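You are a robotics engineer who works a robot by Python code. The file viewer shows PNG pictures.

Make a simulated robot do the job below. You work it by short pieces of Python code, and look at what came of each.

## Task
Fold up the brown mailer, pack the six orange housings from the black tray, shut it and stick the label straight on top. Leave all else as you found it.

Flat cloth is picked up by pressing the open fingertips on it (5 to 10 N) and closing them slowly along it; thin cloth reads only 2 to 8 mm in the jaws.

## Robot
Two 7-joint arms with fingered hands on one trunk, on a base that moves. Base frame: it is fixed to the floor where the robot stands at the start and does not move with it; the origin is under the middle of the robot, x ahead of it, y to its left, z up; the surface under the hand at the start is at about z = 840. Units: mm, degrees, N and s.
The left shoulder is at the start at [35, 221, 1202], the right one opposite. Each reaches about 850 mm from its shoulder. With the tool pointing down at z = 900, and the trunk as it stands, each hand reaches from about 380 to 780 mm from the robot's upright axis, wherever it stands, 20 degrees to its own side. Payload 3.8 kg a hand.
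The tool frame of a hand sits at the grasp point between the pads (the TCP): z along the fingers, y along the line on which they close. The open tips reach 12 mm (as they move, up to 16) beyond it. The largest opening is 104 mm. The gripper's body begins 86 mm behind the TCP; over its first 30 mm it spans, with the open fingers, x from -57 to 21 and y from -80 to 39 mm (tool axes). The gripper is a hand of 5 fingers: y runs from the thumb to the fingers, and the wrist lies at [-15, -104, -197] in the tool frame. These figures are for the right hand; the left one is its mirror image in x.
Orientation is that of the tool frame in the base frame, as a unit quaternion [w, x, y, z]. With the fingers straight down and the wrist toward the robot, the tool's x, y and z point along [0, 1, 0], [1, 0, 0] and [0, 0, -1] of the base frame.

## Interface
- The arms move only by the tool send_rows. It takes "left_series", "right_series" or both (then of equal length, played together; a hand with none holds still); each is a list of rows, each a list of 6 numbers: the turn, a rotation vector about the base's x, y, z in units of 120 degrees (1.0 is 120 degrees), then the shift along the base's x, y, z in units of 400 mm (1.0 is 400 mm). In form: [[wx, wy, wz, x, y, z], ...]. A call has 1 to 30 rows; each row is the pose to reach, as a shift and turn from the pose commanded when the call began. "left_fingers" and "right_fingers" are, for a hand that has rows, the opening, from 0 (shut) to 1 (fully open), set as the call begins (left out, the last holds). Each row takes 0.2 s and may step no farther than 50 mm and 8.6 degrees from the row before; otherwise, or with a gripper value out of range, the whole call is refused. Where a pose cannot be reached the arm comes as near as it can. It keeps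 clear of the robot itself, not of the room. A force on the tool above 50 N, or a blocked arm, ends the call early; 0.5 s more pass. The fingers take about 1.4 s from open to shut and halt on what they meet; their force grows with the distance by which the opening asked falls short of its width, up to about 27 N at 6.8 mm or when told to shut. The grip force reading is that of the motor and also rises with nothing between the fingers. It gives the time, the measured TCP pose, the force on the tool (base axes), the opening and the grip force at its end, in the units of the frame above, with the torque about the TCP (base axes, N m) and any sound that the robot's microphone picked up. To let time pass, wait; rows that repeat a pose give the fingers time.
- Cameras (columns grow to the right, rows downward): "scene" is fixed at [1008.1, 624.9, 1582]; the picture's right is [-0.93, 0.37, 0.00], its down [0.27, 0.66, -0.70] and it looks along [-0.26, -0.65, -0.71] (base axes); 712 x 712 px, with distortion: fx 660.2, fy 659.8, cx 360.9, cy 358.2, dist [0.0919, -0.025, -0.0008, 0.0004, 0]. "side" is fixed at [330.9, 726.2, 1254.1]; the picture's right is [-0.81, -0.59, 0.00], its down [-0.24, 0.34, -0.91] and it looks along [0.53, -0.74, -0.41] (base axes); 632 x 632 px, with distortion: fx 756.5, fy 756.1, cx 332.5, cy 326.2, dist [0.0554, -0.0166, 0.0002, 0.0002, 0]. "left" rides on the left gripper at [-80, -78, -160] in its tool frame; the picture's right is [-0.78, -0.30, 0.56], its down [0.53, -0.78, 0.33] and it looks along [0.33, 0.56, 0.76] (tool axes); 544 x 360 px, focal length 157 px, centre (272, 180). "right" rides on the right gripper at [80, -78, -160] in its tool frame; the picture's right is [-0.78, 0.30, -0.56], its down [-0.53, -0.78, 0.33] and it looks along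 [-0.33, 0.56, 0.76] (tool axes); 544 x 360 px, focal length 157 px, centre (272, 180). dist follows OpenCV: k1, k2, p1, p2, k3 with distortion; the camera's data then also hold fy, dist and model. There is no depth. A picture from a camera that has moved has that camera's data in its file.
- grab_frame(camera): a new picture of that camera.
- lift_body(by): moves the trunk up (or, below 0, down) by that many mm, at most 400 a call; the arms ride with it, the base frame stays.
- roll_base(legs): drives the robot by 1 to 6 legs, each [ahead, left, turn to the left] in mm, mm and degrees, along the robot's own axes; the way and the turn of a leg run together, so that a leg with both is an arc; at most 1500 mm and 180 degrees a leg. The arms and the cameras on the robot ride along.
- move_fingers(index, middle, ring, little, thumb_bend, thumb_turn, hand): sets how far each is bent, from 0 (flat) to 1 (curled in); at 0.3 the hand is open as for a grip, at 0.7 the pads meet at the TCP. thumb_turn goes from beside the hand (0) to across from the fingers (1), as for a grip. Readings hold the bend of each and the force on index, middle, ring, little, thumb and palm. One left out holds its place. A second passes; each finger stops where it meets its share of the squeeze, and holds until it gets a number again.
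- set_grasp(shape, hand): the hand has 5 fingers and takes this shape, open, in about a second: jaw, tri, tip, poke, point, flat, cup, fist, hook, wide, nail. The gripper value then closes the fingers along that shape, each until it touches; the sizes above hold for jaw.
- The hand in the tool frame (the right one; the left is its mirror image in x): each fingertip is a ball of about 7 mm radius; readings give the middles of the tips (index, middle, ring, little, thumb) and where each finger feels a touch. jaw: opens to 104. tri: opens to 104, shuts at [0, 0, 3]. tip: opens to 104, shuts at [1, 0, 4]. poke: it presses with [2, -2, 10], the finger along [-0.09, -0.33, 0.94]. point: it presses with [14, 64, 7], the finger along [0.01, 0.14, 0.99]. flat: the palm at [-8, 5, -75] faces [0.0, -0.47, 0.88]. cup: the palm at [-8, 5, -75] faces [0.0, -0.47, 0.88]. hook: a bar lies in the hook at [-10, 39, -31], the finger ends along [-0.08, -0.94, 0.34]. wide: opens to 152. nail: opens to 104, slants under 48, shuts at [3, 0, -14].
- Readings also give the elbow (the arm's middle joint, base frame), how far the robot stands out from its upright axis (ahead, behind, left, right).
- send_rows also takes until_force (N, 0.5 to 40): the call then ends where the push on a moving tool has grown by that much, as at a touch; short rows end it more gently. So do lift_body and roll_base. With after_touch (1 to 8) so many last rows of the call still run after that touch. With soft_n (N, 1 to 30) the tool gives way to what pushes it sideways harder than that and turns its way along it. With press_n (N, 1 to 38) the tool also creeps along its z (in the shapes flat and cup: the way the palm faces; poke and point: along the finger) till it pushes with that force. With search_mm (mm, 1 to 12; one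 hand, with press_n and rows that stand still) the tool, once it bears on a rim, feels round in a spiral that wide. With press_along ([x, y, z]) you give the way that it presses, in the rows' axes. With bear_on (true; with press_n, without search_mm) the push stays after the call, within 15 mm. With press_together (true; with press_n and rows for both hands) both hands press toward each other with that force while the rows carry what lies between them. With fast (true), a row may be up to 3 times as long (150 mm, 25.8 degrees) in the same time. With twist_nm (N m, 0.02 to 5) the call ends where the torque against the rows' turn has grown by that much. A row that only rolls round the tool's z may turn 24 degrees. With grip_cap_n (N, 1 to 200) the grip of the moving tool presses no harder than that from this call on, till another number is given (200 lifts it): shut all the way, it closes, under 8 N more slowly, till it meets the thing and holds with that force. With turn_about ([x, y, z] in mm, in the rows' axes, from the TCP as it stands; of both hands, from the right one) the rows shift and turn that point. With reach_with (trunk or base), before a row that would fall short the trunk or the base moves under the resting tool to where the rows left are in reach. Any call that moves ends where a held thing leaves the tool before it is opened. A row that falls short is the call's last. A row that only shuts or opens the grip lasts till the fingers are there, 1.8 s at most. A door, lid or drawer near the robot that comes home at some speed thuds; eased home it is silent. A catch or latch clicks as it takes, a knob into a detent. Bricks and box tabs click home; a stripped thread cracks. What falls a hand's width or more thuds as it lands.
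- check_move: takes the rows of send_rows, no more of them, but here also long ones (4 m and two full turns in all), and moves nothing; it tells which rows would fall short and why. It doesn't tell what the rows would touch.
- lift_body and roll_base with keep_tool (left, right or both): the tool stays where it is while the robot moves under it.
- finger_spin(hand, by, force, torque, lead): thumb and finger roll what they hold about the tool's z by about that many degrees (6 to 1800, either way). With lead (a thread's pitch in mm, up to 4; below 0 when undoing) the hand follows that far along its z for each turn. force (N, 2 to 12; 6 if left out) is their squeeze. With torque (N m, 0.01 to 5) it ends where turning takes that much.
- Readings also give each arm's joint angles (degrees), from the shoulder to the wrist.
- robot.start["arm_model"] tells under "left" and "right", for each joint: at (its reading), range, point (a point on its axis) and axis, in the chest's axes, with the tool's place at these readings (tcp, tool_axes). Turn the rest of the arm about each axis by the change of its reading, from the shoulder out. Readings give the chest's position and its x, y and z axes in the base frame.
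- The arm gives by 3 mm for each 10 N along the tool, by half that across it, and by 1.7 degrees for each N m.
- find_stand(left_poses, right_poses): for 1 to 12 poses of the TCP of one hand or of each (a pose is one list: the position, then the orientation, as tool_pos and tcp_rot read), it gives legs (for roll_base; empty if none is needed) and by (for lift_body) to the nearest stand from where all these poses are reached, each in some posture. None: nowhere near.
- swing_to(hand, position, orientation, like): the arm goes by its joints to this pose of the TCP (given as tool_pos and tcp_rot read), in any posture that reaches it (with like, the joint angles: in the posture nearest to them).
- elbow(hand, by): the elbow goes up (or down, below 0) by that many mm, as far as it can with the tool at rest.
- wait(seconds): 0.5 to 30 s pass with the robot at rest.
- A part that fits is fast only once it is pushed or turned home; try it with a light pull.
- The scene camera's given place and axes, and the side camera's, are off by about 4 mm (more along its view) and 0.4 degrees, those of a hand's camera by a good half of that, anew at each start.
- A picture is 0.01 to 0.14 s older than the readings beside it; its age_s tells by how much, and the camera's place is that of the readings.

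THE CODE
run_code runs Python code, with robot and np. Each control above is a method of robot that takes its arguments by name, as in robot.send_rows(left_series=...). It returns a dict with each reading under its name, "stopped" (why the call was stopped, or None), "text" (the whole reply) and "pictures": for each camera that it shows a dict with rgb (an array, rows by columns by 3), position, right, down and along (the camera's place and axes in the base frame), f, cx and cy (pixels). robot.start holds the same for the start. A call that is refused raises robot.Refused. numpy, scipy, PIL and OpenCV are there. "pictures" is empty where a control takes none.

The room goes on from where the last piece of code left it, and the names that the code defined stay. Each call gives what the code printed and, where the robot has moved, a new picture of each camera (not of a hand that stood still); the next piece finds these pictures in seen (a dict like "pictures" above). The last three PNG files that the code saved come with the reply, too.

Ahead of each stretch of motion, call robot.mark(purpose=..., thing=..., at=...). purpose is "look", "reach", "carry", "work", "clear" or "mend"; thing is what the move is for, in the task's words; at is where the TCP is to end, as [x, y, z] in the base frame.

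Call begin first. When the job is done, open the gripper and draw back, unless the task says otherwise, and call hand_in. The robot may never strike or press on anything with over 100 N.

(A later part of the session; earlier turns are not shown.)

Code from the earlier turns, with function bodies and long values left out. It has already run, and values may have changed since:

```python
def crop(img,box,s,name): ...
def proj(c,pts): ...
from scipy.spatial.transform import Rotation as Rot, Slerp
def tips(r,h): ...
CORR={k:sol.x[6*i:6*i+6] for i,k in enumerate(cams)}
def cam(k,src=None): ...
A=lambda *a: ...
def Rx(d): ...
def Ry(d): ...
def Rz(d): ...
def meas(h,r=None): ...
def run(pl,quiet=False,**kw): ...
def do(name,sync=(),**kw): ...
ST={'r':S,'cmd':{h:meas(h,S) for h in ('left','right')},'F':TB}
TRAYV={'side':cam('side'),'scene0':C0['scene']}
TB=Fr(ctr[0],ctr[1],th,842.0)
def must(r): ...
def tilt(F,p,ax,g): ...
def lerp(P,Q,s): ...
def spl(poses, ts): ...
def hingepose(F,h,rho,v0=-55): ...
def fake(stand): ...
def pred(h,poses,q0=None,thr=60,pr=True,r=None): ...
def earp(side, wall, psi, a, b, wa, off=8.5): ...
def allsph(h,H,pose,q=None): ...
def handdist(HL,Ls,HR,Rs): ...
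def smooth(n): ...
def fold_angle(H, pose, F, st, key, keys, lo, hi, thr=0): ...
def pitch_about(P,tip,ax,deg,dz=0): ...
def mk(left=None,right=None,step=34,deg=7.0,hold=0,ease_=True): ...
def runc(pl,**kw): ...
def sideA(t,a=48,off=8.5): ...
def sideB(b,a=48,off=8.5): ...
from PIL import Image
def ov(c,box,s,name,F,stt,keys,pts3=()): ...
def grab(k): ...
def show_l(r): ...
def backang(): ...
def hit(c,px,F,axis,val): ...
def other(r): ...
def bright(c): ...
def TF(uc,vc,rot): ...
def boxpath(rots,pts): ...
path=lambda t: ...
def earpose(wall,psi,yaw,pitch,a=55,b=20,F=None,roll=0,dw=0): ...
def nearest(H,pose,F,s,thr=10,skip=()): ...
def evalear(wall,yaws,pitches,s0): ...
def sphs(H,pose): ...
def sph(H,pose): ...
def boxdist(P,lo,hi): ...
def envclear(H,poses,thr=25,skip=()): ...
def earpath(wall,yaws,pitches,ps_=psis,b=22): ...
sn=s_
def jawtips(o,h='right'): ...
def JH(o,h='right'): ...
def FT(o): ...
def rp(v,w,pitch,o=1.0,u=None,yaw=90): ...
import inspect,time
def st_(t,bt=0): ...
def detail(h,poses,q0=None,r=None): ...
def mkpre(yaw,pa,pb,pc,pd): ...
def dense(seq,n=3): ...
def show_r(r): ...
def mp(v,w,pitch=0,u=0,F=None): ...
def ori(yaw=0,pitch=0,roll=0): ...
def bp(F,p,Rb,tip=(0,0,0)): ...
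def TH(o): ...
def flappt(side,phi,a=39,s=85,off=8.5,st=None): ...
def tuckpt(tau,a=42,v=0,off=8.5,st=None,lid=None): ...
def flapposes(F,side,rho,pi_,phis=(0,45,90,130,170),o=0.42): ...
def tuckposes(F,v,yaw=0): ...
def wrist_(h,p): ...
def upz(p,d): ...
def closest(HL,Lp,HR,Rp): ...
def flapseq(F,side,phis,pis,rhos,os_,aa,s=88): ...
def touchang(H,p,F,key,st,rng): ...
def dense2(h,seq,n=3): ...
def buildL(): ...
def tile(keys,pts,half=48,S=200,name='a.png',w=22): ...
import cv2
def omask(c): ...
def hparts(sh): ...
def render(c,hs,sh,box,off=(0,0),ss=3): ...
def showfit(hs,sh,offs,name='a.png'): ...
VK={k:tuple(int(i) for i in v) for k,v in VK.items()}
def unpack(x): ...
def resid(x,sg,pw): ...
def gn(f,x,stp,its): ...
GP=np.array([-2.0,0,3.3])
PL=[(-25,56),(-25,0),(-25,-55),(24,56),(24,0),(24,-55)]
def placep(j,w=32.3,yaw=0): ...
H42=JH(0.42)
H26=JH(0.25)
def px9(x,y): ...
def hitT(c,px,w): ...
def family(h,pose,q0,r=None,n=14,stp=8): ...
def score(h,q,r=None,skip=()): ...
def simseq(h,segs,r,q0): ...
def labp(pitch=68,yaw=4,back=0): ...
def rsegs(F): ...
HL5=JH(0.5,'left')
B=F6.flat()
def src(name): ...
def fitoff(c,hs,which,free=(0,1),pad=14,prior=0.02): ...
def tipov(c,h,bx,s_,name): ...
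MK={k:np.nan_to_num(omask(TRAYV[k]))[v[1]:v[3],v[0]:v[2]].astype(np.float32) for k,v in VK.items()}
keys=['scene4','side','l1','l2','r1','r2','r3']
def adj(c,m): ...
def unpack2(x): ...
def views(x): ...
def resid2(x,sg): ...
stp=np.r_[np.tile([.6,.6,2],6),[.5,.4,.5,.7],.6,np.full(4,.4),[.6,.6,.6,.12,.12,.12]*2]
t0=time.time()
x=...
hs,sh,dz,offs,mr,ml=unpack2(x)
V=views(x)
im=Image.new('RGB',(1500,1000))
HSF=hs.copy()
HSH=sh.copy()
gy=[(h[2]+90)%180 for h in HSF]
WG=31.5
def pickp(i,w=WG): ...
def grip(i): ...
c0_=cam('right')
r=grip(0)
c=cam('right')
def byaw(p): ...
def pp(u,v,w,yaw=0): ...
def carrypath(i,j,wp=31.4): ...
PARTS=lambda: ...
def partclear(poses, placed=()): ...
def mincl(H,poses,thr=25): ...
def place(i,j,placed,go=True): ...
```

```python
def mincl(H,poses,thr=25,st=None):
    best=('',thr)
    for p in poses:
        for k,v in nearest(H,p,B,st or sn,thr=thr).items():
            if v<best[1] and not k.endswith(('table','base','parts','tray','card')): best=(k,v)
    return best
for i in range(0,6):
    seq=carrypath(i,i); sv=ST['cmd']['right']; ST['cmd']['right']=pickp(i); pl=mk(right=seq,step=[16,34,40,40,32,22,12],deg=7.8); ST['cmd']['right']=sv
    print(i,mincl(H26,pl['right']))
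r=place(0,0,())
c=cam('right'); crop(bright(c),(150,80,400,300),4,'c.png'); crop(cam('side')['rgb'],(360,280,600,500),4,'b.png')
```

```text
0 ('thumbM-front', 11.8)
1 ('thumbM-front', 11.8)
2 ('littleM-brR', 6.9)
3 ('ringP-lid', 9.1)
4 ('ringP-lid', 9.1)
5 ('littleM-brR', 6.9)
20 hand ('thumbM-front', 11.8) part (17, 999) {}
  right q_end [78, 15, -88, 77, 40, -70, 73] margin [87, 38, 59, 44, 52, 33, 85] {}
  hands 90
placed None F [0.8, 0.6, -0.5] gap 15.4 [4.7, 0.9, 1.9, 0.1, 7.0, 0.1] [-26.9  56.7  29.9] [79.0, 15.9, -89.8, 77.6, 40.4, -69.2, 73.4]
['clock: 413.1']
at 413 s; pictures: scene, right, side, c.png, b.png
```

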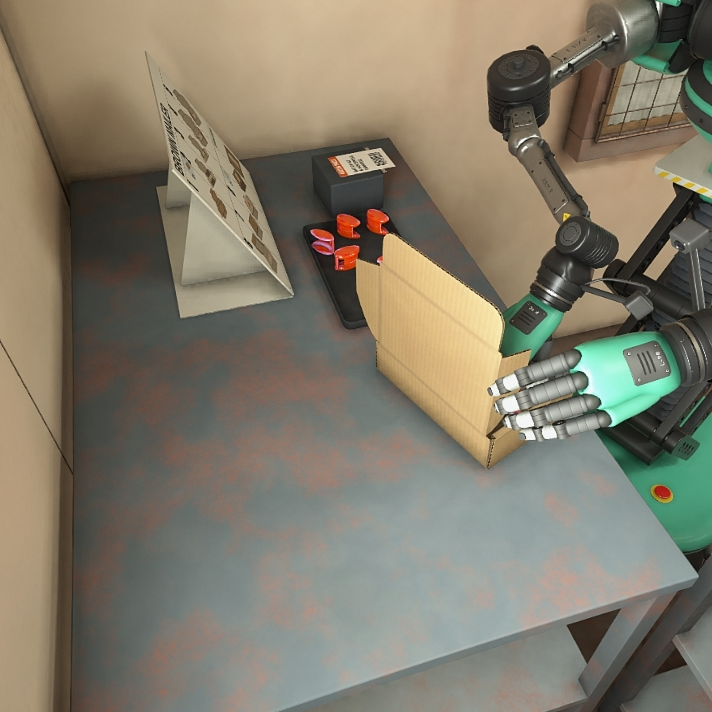

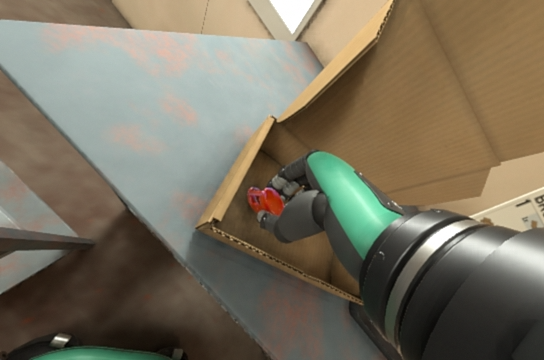

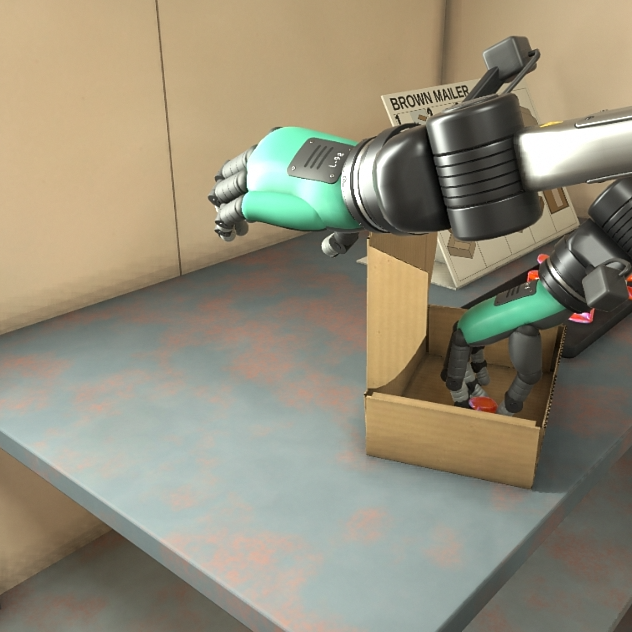

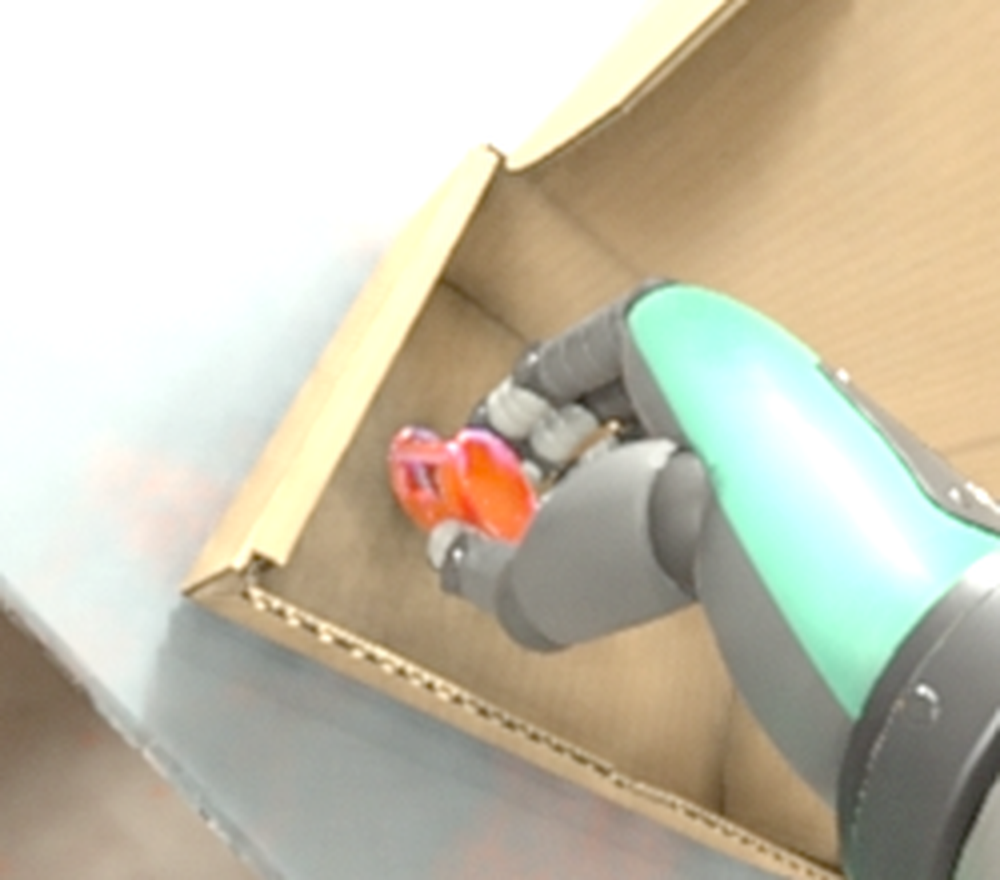

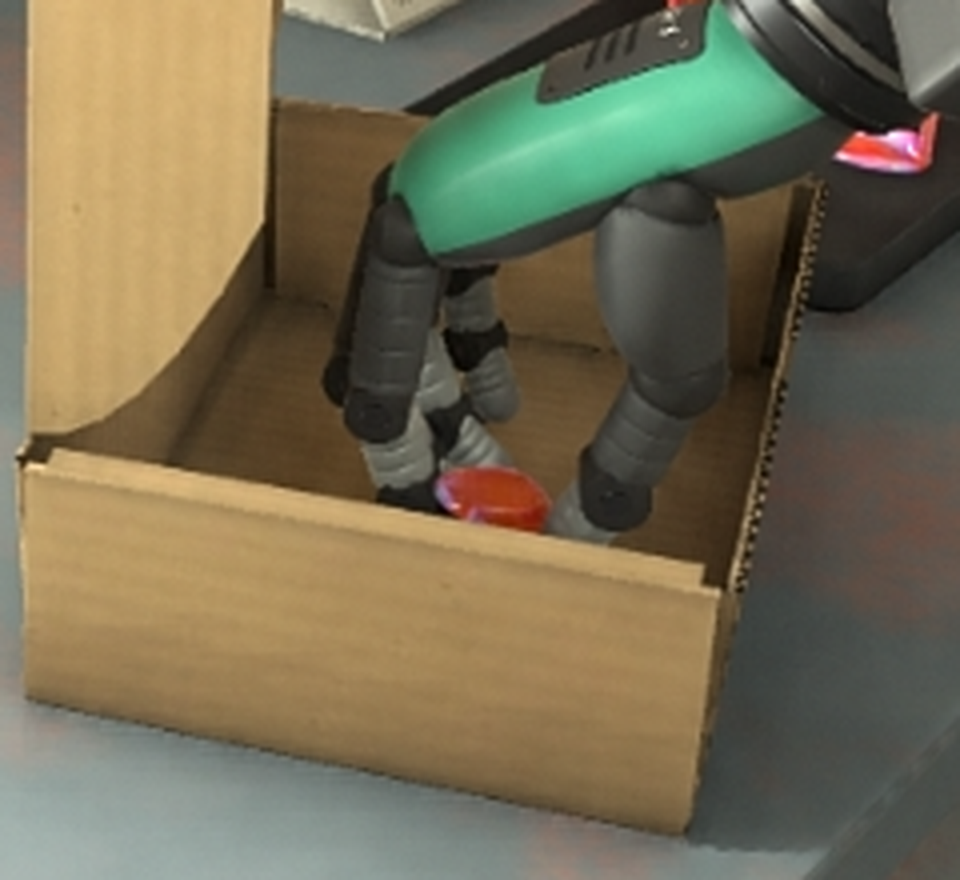

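```python
def render6(c,x,bx,F=None,ss=3):
    F=F or B; x0,y0,x1,y1=bx; im=np.zeros(((y1-y0)*ss,(x1-x0)*ss),np.uint8)
    Rm=Rot.from_rotvec(np.radians([x[3],x[4],0])).as_matrix()@Rz(x[5])
    for P in hparts(HSH):
        W=((P-[0,0,20])@Rm.T+x[:3])@F.R.T+F.o; uv=(np.array(proj(c,W))-[x0,y0]+0.5)*ss-0.5
        cv2.fillConvexPoly(im,cv2.convexHull((uv*16).round().astype(np.int32)),255,cv2.LINE_8,4)
    return cv2.resize(im.astype(np.float32)/255,(x1-x0,y1-y0),interpolation=cv2.INTER_AREA)
def outl(c,xs,bx,s_,name):
    t=np.array(Image.fromarray(c['rgb']).crop(bx).resize(((bx[2]-bx[0])*s_,(bx[3]-bx[1])*s_),Image.BICUBIC))
    for x_,col in xs:
        Rm=Rot.from_rotvec(np.radians([x_[3],x_[4],0])).as_matrix()@Rz(x_[5])
        for P in hparts(HSH)[:2]:
            W=((P[:24]-[0,0,20])@Rm.T+x_[:3])@B.R.T+B.o; uv=(np.array(proj(c,W))-bx[:2]+0.5)*s_
            cv2.polylines(t,[uv.round().astype(np.int32)],True,col,1)
    Image.fromarray(t).save(name)
r=ST['r']; p,R=meas('right'); print(np.round((tips(r,'right')-p)@R,1).tolist(),r['right_touch'])
c=adj(cam('right'),mr); b=cam('side')
xs=[(np.array([-26,56,18.7,0,0,-90.]),(0,255,0)),(np.array([-27,56,22,0,15,-90.]),(0,200,255))]
outl(c,xs,(235,170,305,235),13,'c.png'); outl(b,xs,(450,375,530,435),12,'b.png')
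```

```text
[[5.3, 14.0, 3.2], [-10.7, 11.6, 2.7], [-27.8, 10.5, 0.7], [-43.3, 10.5, -11.9], [1.7, -13.3, 1.5]] [[6.8, 11.1, 1.6], [-11.9, 13.1, -4.1], [-24.4, 6.1, 0.8], None, [-0.5, -8.1, -0.2]]
at 413 s; pictures: c.png, b.png
```

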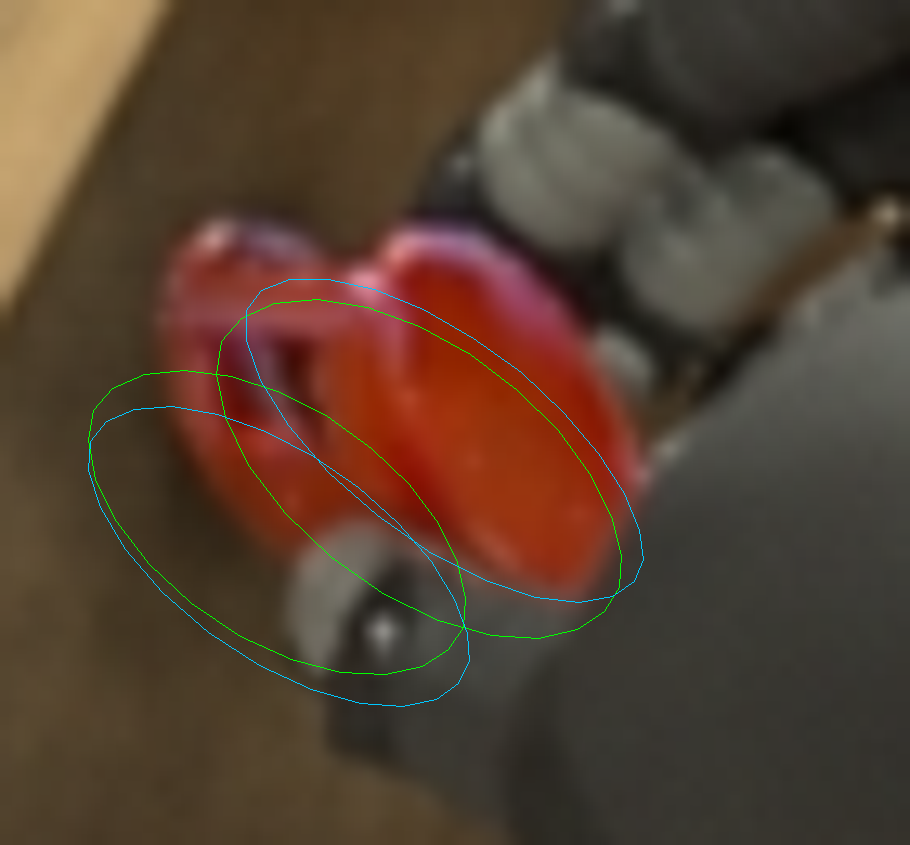

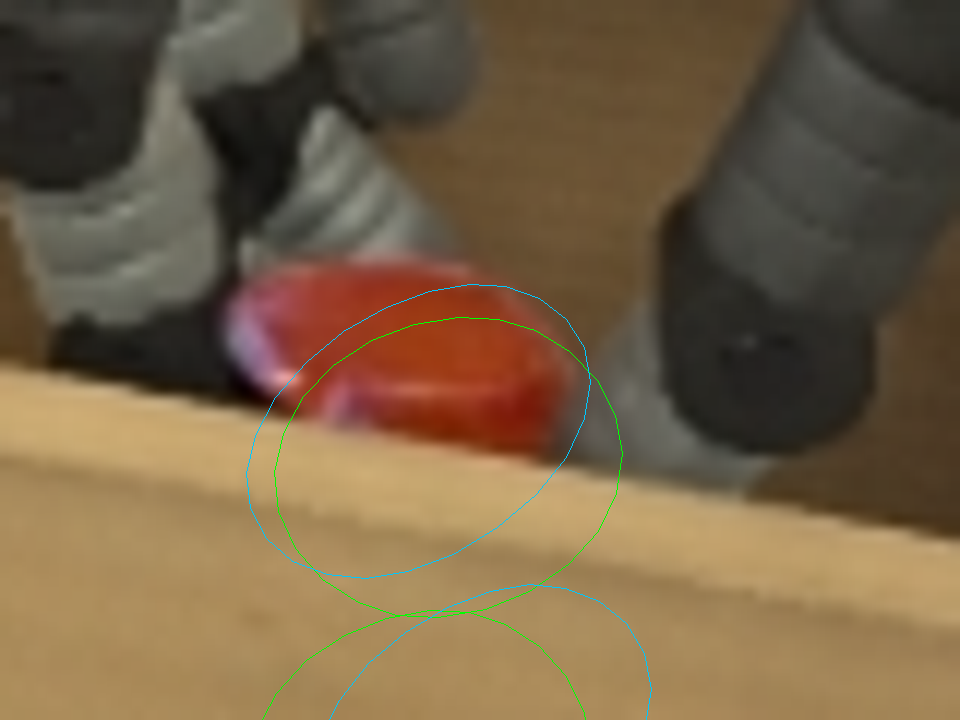

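```python
bxr=(235,170,305,235); bxs=(450,375,530,435)
def om2(c):
    x=c['rgb'].astype(float); R_,G_,B_=x[...,0],x[...,1],x[...,2]
    return np.maximum(np.clip(((R_-G_)/(R_+1)-0.40)/0.12,0,1)*np.clip((R_-60)/20,0,1),np.clip((B_-G_-3)/10,0,1)*np.clip((R_-90)/20,0,1)).astype(np.float32)
def wmask(bx,s_,polys):
    m=np.ones(((bx[3]-bx[1])*s_,(bx[2]-bx[0])*s_),np.uint8)*255
    for P in polys: cv2.fillPoly(m,[np.array(P,np.int32)],0)
    return cv2.resize(m.astype(np.float32)/255,(bx[2]-bx[0],bx[3]-bx[1]),interpolation=cv2.INTER_AREA)
Wr=wmask(bxr,13,[[(270,570),(330,505),(420,510),(560,575),(630,480),(910,250),(910,845),(270,845)]])
Ws=wmask(bxs,12,[[(0,355),(960,515),(960,720),(0,720)],[(545,330),(960,200),(960,520),(545,460)]])
Mr=om2(c)[bxr[1]:bxr[3],bxr[0]:bxr[2]]; Ms=om2(b)[bxs[1]:bxs[3],bxs[0]:bxs[2]]
def f(x,sg): return np.r_[cv2.GaussianBlur((render6(c,x,bxr)-Mr)*Wr,(0,0),sg).ravel(),cv2.GaussianBlur((render6(b,x,bxs)-Ms)*Ws,(0,0),sg).ravel()]
x6=np.array([-20,56,25,0,-10,-100.])
for sg in (3,1.5,.8): x6,e=gn(lambda y:f(y,sg),x6,np.array([.5,.5,.5,2,2,2]),5)
print(np.round(x6,1),round(e,1))
Rm=Rot.from_rotvec(np.radians([x6[3],x6[4],0])).as_matrix()@Rz(x6[5]); print('lowest',((np.vstack(hparts(HSH))-[0,0,20])@Rm.T+x6[:3])[:,2].min())
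outl(c,[(x6,(0,255,0))],bxr,13,'c.png'); outl(b,[(x6,(0,255,0))],bxs,12,'b.png')
```

```text
[-19.9  56.2  26.9  20.3  -3.8 -97.4] 10.7
lowest 3.3212653736199123
at 413 s; pictures: c.png, b.png
```

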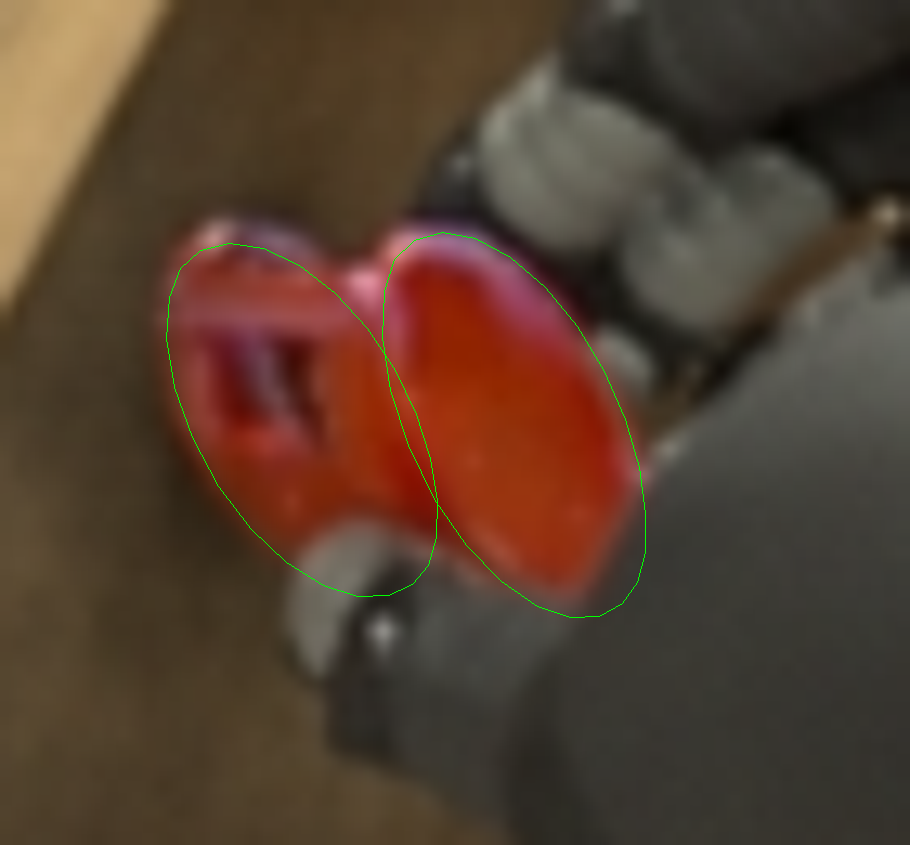

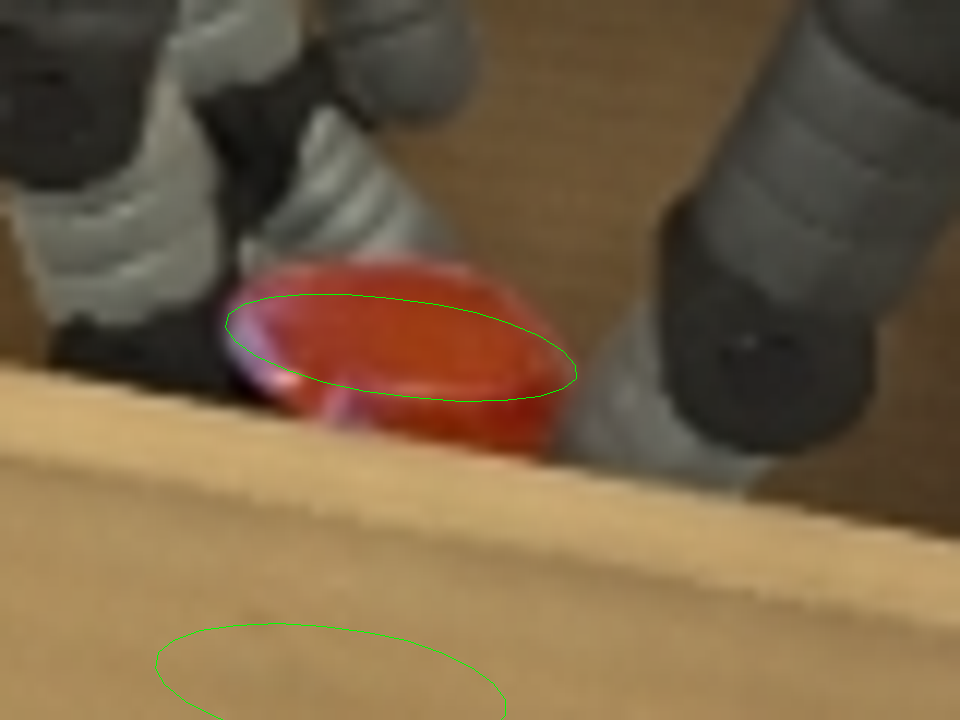

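```python
def fetchpath(j,i):
    p=pickp(i); s0=B.inv(p[0]+p[1]@GP); y0=byaw(p); u,v=PL[j]; far=abs(s0[1])>330
    seq=[pp(u+(2 if u<0 else 0),v,36),pp(u+(2 if u<0 else -3),v-2,62)]
    if v>-40: seq+=[pp(-24 if u<0 else -10,min(-55,v-60),92,y0*0.15)]
    else: seq+=[pp(-24 if u<0 else -8,-72,90,y0*0.1)]
    seq+=[pp(-34,-155,98,y0*0.5),pp(s0[0]*0.85-5,s0[1]+(60 if far else 28),88,y0*0.9),pickp(i,58),pickp(i)]
    return seq
def fetch(j,i,go=True):
    seq=fetchpath(j,i); pl=mk(right=seq,step=[4,20,38,42,40,28,14],deg=7.8)
    print(len(pl['right']),'hand',mincl(H42,pl['right'][3:]),envclear(H42,pl['right'],thr=15,skip=('hous','tray','table'))); pred('right',seq,thr=70)
    if not go: return
    robot.mark(purpose='reach',thing='orange housing %d'%(i+1),at=seq[-1][0].round().tolist())
    r=runc(pl,right_fingers=0.42,quiet=True); print('at',r['stopped'],r['right_force'],r['right_finger forces'],np.round(TB.inv(meas('right')[0]+meas('right')[1]@GP),1),score('right',A(r['right_joint angles']),skip=('table','tray','parts'))); other(r)
    return r
r=must(fetch(0,1))
c=adj(cam('right'),mr); print(fitoff(c,HSF,[1]))
crop(bright(c),(150,40,440,300),3.6,'c.png'); crop(cam('side')['rgb'],(360,280,600,500),4,'b.png')
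```

```text
17 hand ('thumbD-front', 17.4) {}
  right q_end [70, 67, -78, 81, 116, -56, -63] margin [87, 39, 58, 49, 48, 43, 99] {}
at None [-0.5, -0.2, -0.2] [0.0, 0.0, 0.0, 0.1, 0.1, 0.0] [-125.8 -396.7   31.2] (47, 110, 'disp')
['clock: 416.9']
(array([5.1, 1.9]), 234.8)
at 417 s; pictures: scene, right, side, c.png, b.png
```

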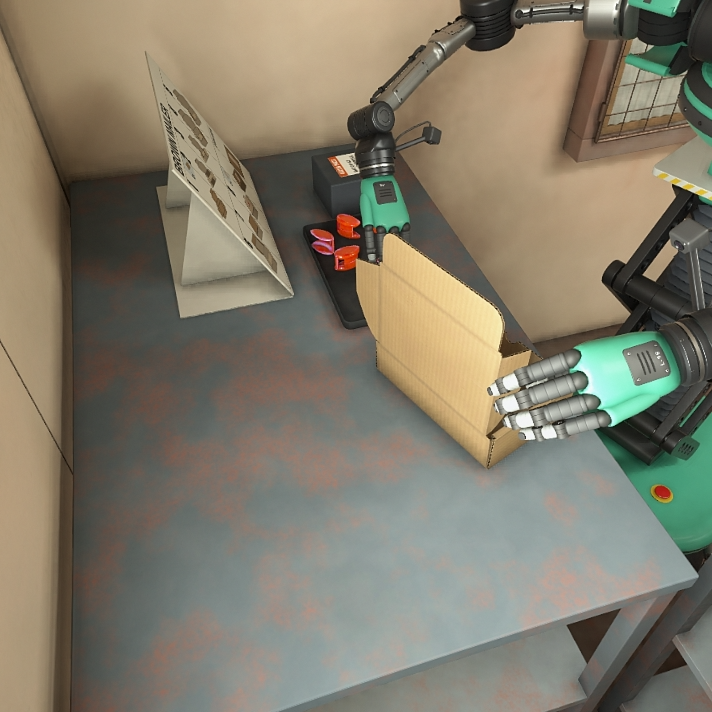

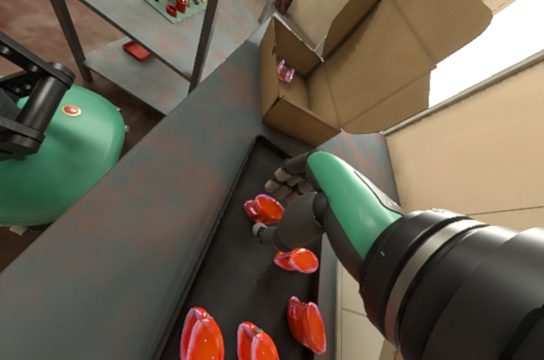

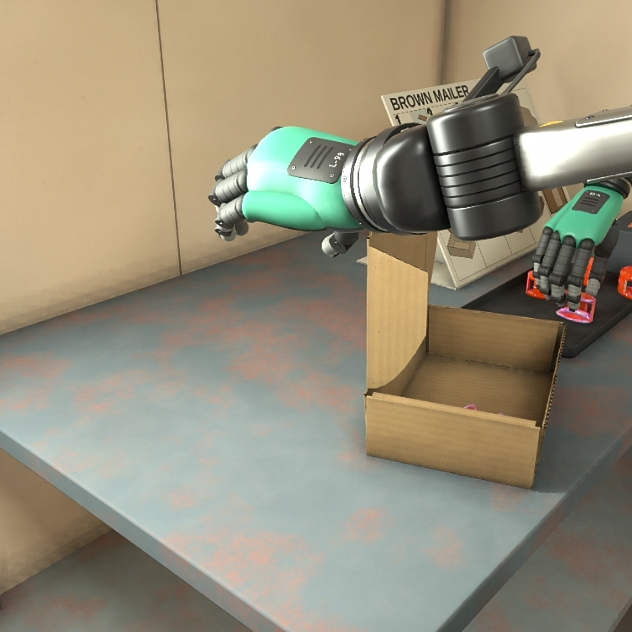

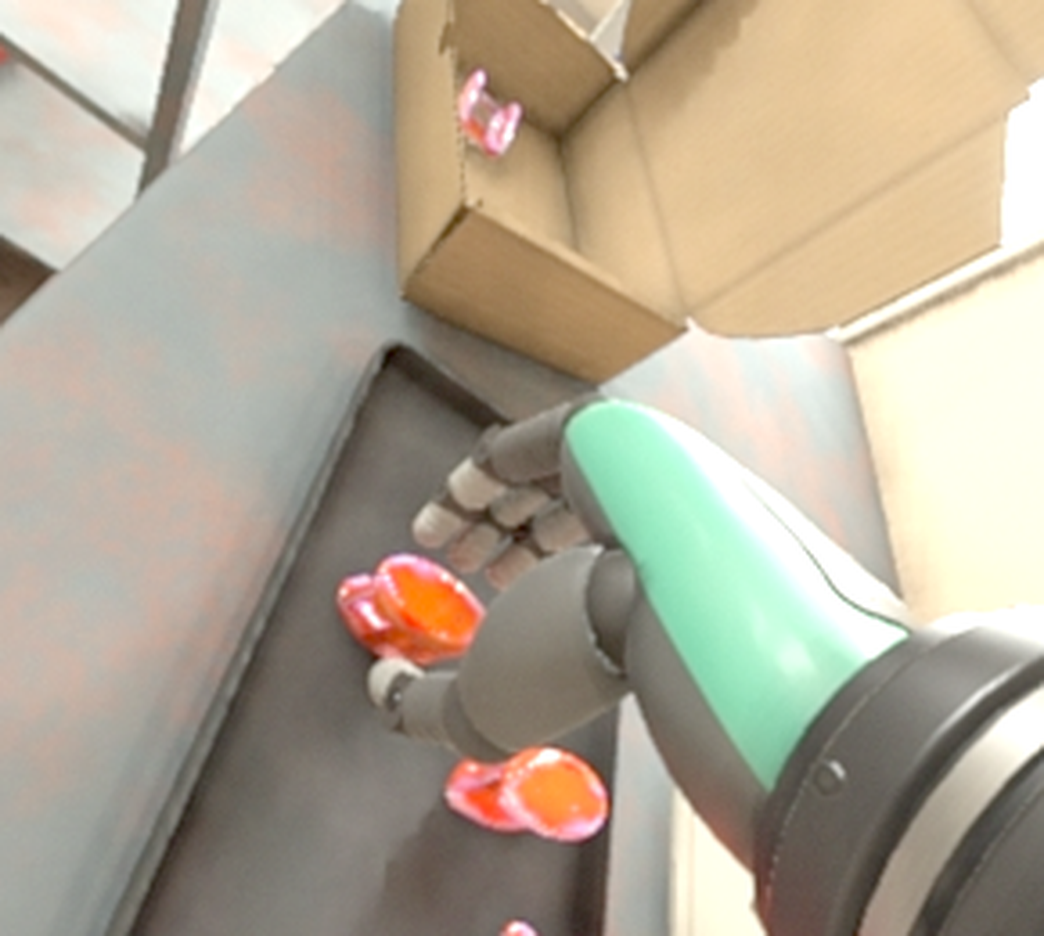

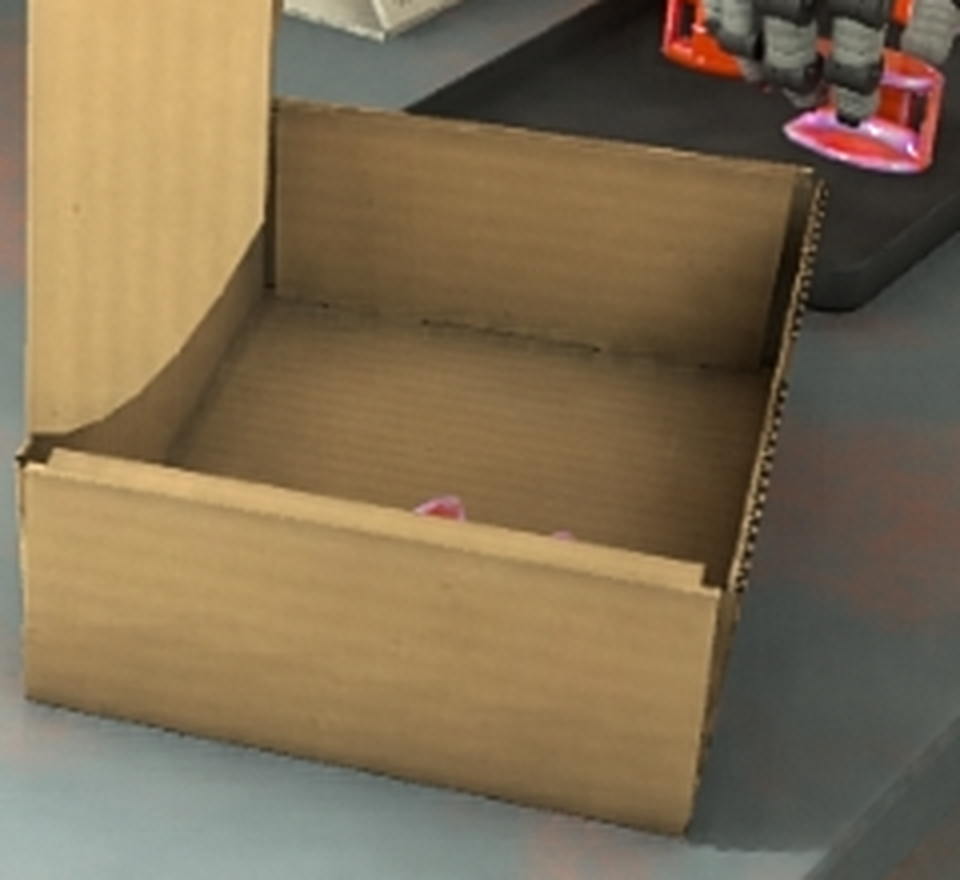

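```python
GP=np.array([0.5,0,3.3]); WG=32.2
def pickp(i,w=None): return bp(TB,[HSF[i][0],HSF[i][1],WG if w is None else w],ori(gy[i]),GP)
def grip(i,rows_=None,cap=5.5):
    robot.mark(purpose='reach',thing='orange housing %d'%(i+1),at=pickp(i)[0].round().tolist())
    r=run({'right':rows_ or [ST['cmd']['right']]},right_fingers=0.0,grip_cap_n=cap,quiet=True)
    print('grip',r['stopped'],'gap',r['right_finger_gap'],'ff',r['right_finger forces'],'F',r['right_force'],r['right_touch'],r['clock']); 
    p,R=meas('right'); print(np.round((tips(r,'right')-p)@R,1).tolist()); return r
# where the first housing lies
bxr=(270,52,302,92); Mr=om2(c)[bxr[1]:bxr[3],bxr[0]:bxr[2]]
outl(c,[(np.array([-33,56,15,0,-90,-90.]),(0,255,0))],(255,45,325,110),12,'d.png'); outl(cam('side'),[(np.array([-33,56,15,0,-90,-90.]),(0,255,0))],(450,375,530,435),12,'b.png')
tg=pickp(1); tg=(tg[0]+TB.R@A([1.5,0,0]),tg[1])
r=grip(1,[tg,tg,tg])
c=cam('right'); crop(bright(c),(215,150,335,260),7,'c.png')
```

```text
Traceback (most recent call last):
  File "code241", line 12, in <module>
    r=grip(1,[tg,tg,tg])
  File "code241", line 6, in grip
    print('grip',r['stopped'],'gap',r['right_finger_gap'],'ff',r['right_finger forces'],'F',r['right_force'],r['right_touch'],r['clock']);
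                                                                                                             ~^^^^^^^^^^^^^^^
KeyError: 'right_touch'
at 418 s; pictures: scene, right, side, d.png, b.png
```

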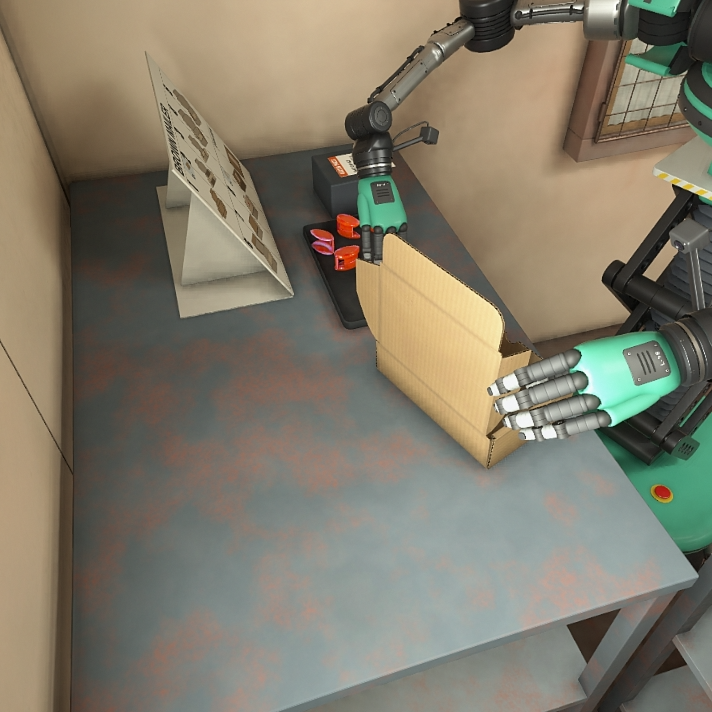

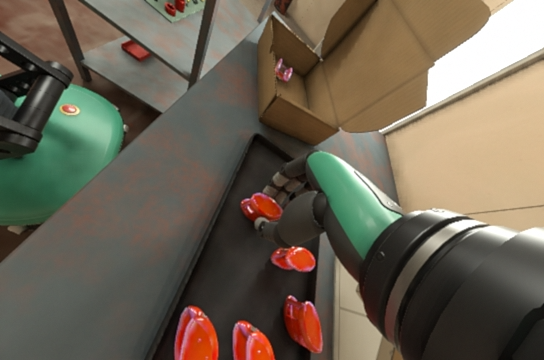

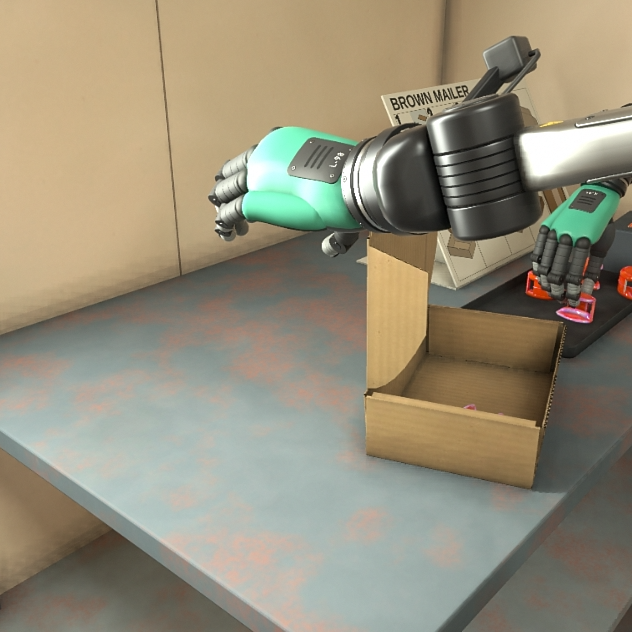

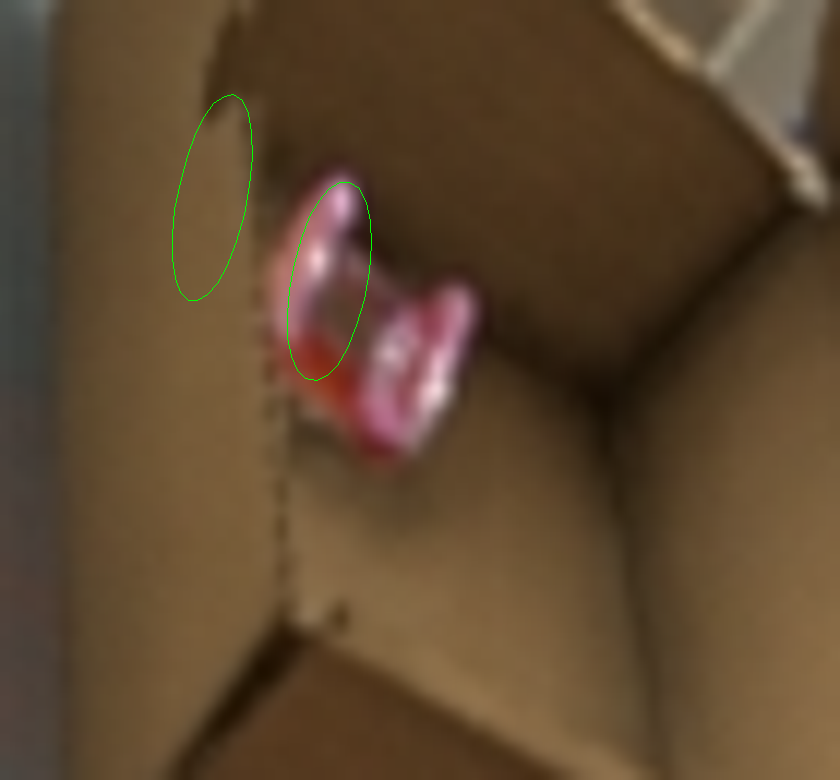

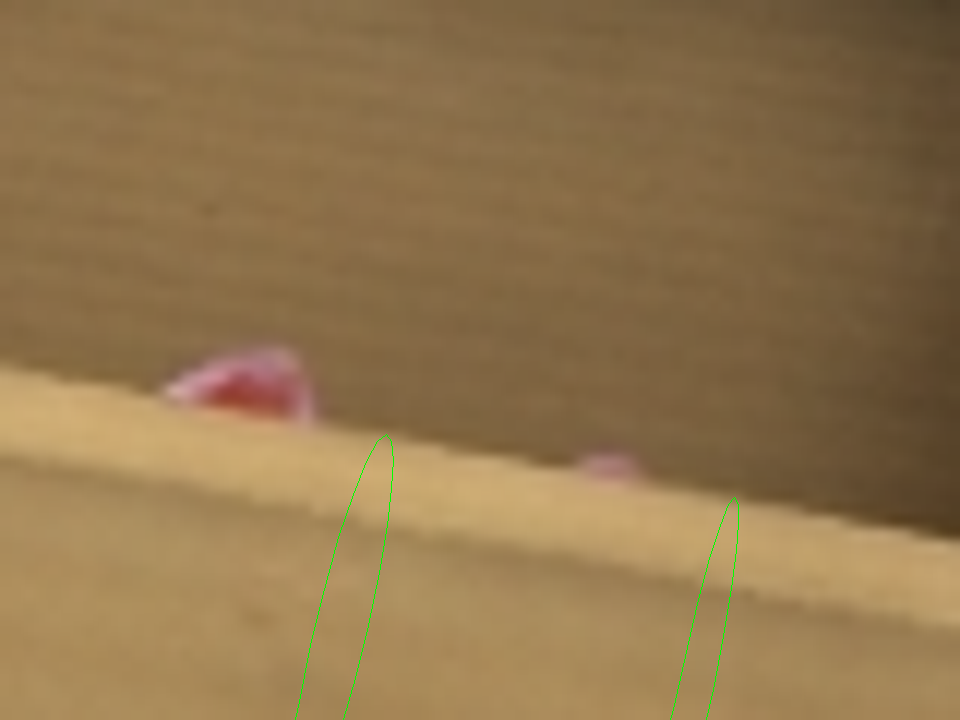

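```python
def gstat(r):
    p,R=meas('right'); print('grip',r['stopped'],'gap',r['right_finger_gap'],'ff',r['right_finger forces'],'F',r['right_force'],r.get('right_touch'),r['clock']); print(np.round((tips(r,'right')-p)@R,1).tolist())
gstat(ST['r'])
r=do('wait',seconds=0.9); gstat(r)
c=adj(cam('right'),mr); b=cam('side')
bxr=(266,50,302,92); Mr=om2(c)[bxr[1]:bxr[3],bxr[0]:bxr[2]]; Ms=om2(b)[bxs[1]:bxs[3],bxs[0]:bxs[2]]; Ws=wmask(bxs,12,[[(0,355),(960,515),(960,720),(0,720)]])
def full(y): return np.r_[y[0],y[1],15,(Rot.from_euler('z',y[2],degrees=True)*Rot.from_euler('y',-90,degrees=True)*Rot.from_euler('z',-90,degrees=True)).as_rotvec()]
def render7(c,y,bx,ss=3):
    x0,y0,x1,y1=bx; im=np.zeros(((y1-y0)*ss,(x1-x0)*ss),np.uint8); Rm=Rz(y[2])@Rx(y[3])@Ry(-90)@Rz(-90)
    for P in hparts(HSH):
        W=((P-[0,0,20])@Rm.T+[y[0],y[1],15.5])@B.R.T+B.o; uv=(np.array(proj(c,W))-[x0,y0]+0.5)*ss-0.5
        cv2.fillConvexPoly(im,cv2.convexHull((uv*16).round().astype(np.int32)),255,cv2.LINE_8,4)
    return cv2.resize(im.astype(np.float32)/255,(x1-x0,y1-y0),interpolation=cv2.INTER_AREA)
def f(y,sg): return np.r_[cv2.GaussianBlur((render7(c,y,bxr)-Mr),(0,0),sg).ravel(),0.5*cv2.GaussianBlur((render7(b,y,bxs)-Ms)*Ws,(0,0),sg).ravel()]
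y=np.array([-15,52,-10,0.])
for sg in (3,1.5,.8): y,e=gn(lambda z:f(z,sg),y,np.array([.7,.7,3,3]),5)
print(np.round(y,1),round(e,1))
crop(bright(cam('right')),(215,150,335,260),7,'c.png')
```

```text
grip None gap 28.8 ff [0.0, 0.1, 0.0, 0.0, 0.0, 0.0] F [1.6, 0.2, 0.6] None 418.0
[[5.9, 19.1, 3.7], [-11.0, 18.2, 3.2], [-28.0, 12.7, 0.9], [-41.9, 17.0, -12.9], [0.4, -21.7, 2.2]]
grip None gap 19.5 ff [2.9, 2.1, 0.0, 0.1, 4.9, 0.0] F [0.4, -0.5, 0.6] [[5.2, 11.0, 2.2], [-9.0, 9.4, 2.8], None, None, [0.2, -14.3, 1.8]] 419.0
[[5.7, 15.6, 3.6], [-10.9, 13.4, 3.6], [-27.5, 10.6, 0.9], [-41.8, 10.9, -11.4], [-0.1, -20.2, 1.7]]
[-10.9  53.3 -20.9 -26.4] 61.5
at 419 s; pictures: scene, right, side, c.png
```

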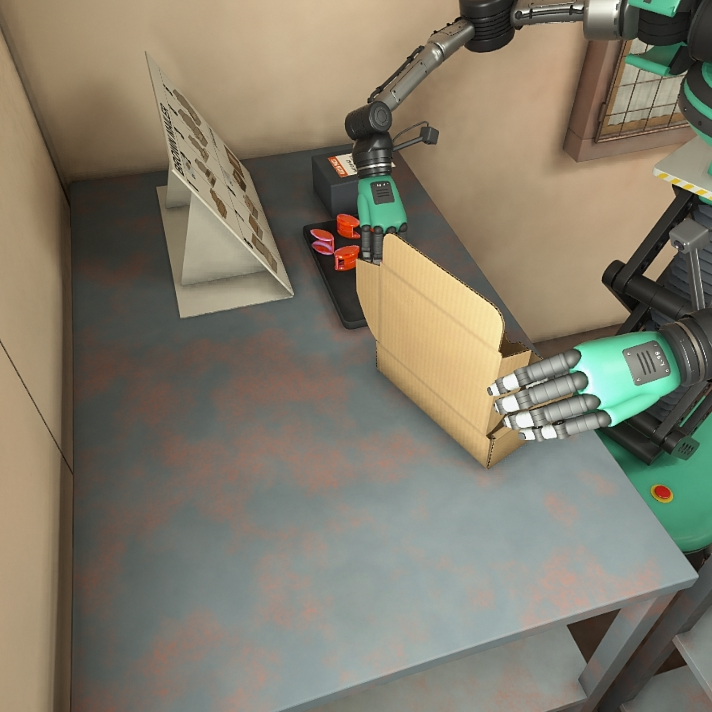

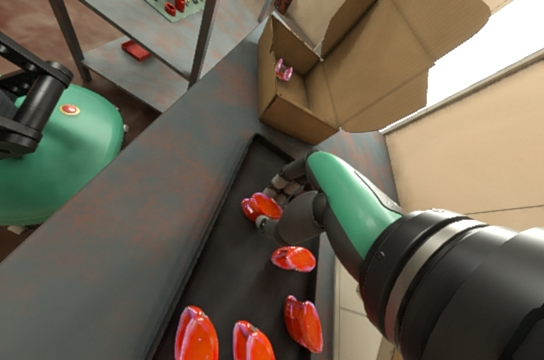

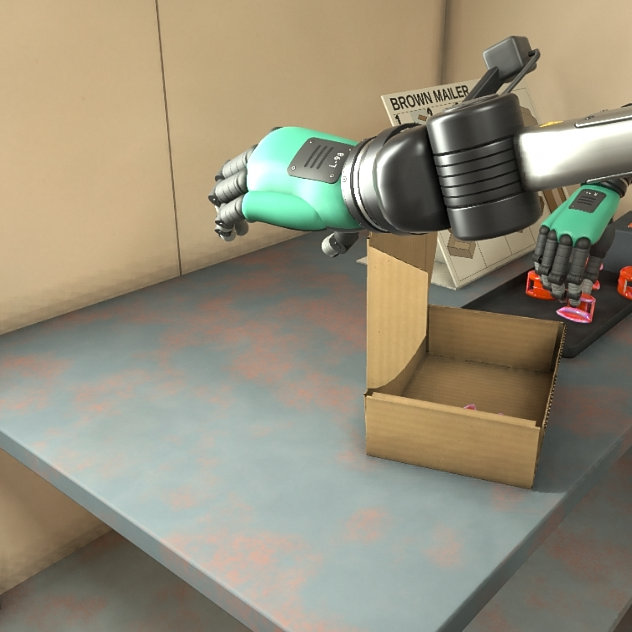

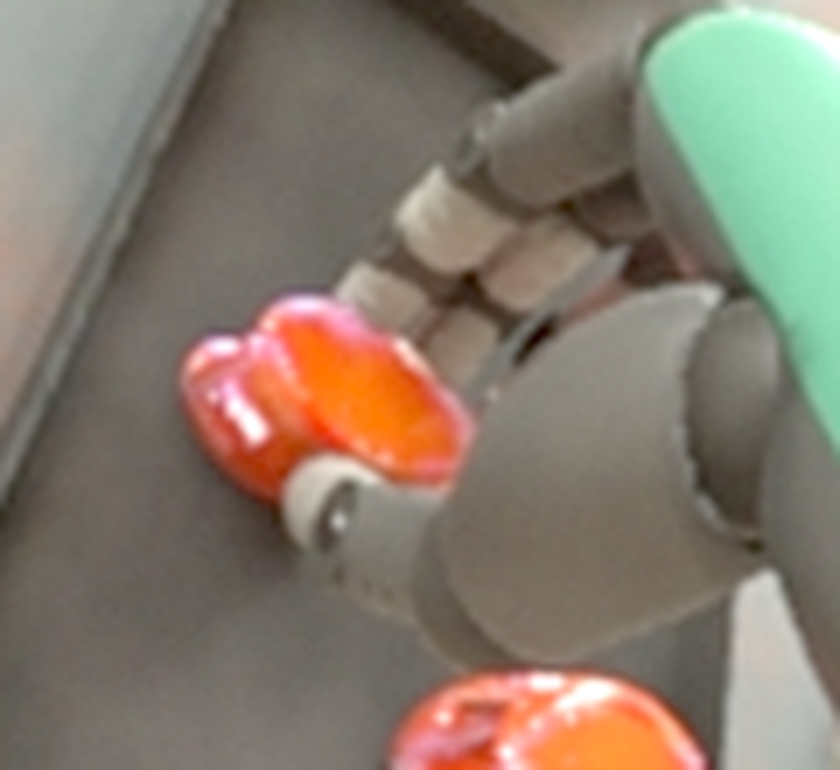

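```python
def pp(u,v,w,yaw=0,pitch=0): return bp(B,[u,v,w],ori(yaw,pitch),GP)
i=1; p=pickp(i); s0=B.inv(p[0]+p[1]@GP); y0=byaw(p)
seq=[upz(ST['cmd']['right'],24),pp(s0[0]*0.8-6,s0[1]+40,100,y0*0.85),pp(-32,-150,114,y0*0.45),pp(-10,-50,113,y0*0.1,3),pp(22,52,96,-6,6),pp(30,63,66,-8,7)]
pl=mk(right=seq,step=[16,34,40,40,34,22],deg=7.8)
fin=pp(31,64,33,-8,7)
print(mincl(H26,pl['right']+[fin]),mincl(H42,[pp(33,64,33,-8,7),pp(33,62,60,-8,7)]),partclear(pl['right']+[fin])); pred('right',seq+[fin],thr=70); print(min(handdist(HL5,[meas('left')]*3,H26,seq[-2:]+[fin])))
robot.mark(purpose='carry',thing='orange housing 2',at=fin[0].round().tolist())
r=must(run(pl,quiet=True)); gstat(r)
c=adj(cam('right'),mr)
t=np.array(Image.fromarray(bright(c)).crop((200,140,340,270)).resize((980,910),Image.BICUBIC))
for P in hparts(HSH)[:2]:
    uv=(np.array(proj(c,((P[:24]-[0,0,1.3])@Rz(-98).T+[33,64,0])@B.R.T+B.o))-[200,140]+.5)*7; cv2.polylines(t,[uv.round().astype(np.int32)],True,(0,255,0),1)
    uv=(np.array(proj(c,((P[:24]-[0,0,20])@(Rz(y[2])@Rx(y[3])@Ry(-90)@Rz(-90)).T+[y[0],y[1],15.5])@B.R.T+B.o))-[200,140]+.5)*7; cv2.polylines(t,[uv.round().astype(np.int32)],True,(0,200,255),1)
Image.fromarray(t).save('c.png'); crop(cam('side')['rgb'],(360,280,600,500),4,'b.png')
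```

```text
('ringP-lid', 11.9) ('ringP-lid', 5.7) (16, 999)
  right q_end [81, 7, -94, 62, 36, -66, 81] margin [82, 30, 53, 49, 48, 44, 91] {}
69
grip None gap 18.0 ff [2.8, 1.9, 0.0, 0.0, 4.7, 0.0] F [-0.3, -0.1, -0.3] [[5.6, 10.5, 3.0], [-9.6, 8.6, 3.2], None, None, [0.0, -13.7, 3.3]] 422.7
[[5.7, 15.6, 3.6], [-10.9, 13.4, 3.6], [-28.2, 9.1, -0.3], [-41.8, 10.9, -11.4], [-0.5, -20.3, 3.2]]
at 423 s; pictures: scene, right, side, c.png, b.png
```

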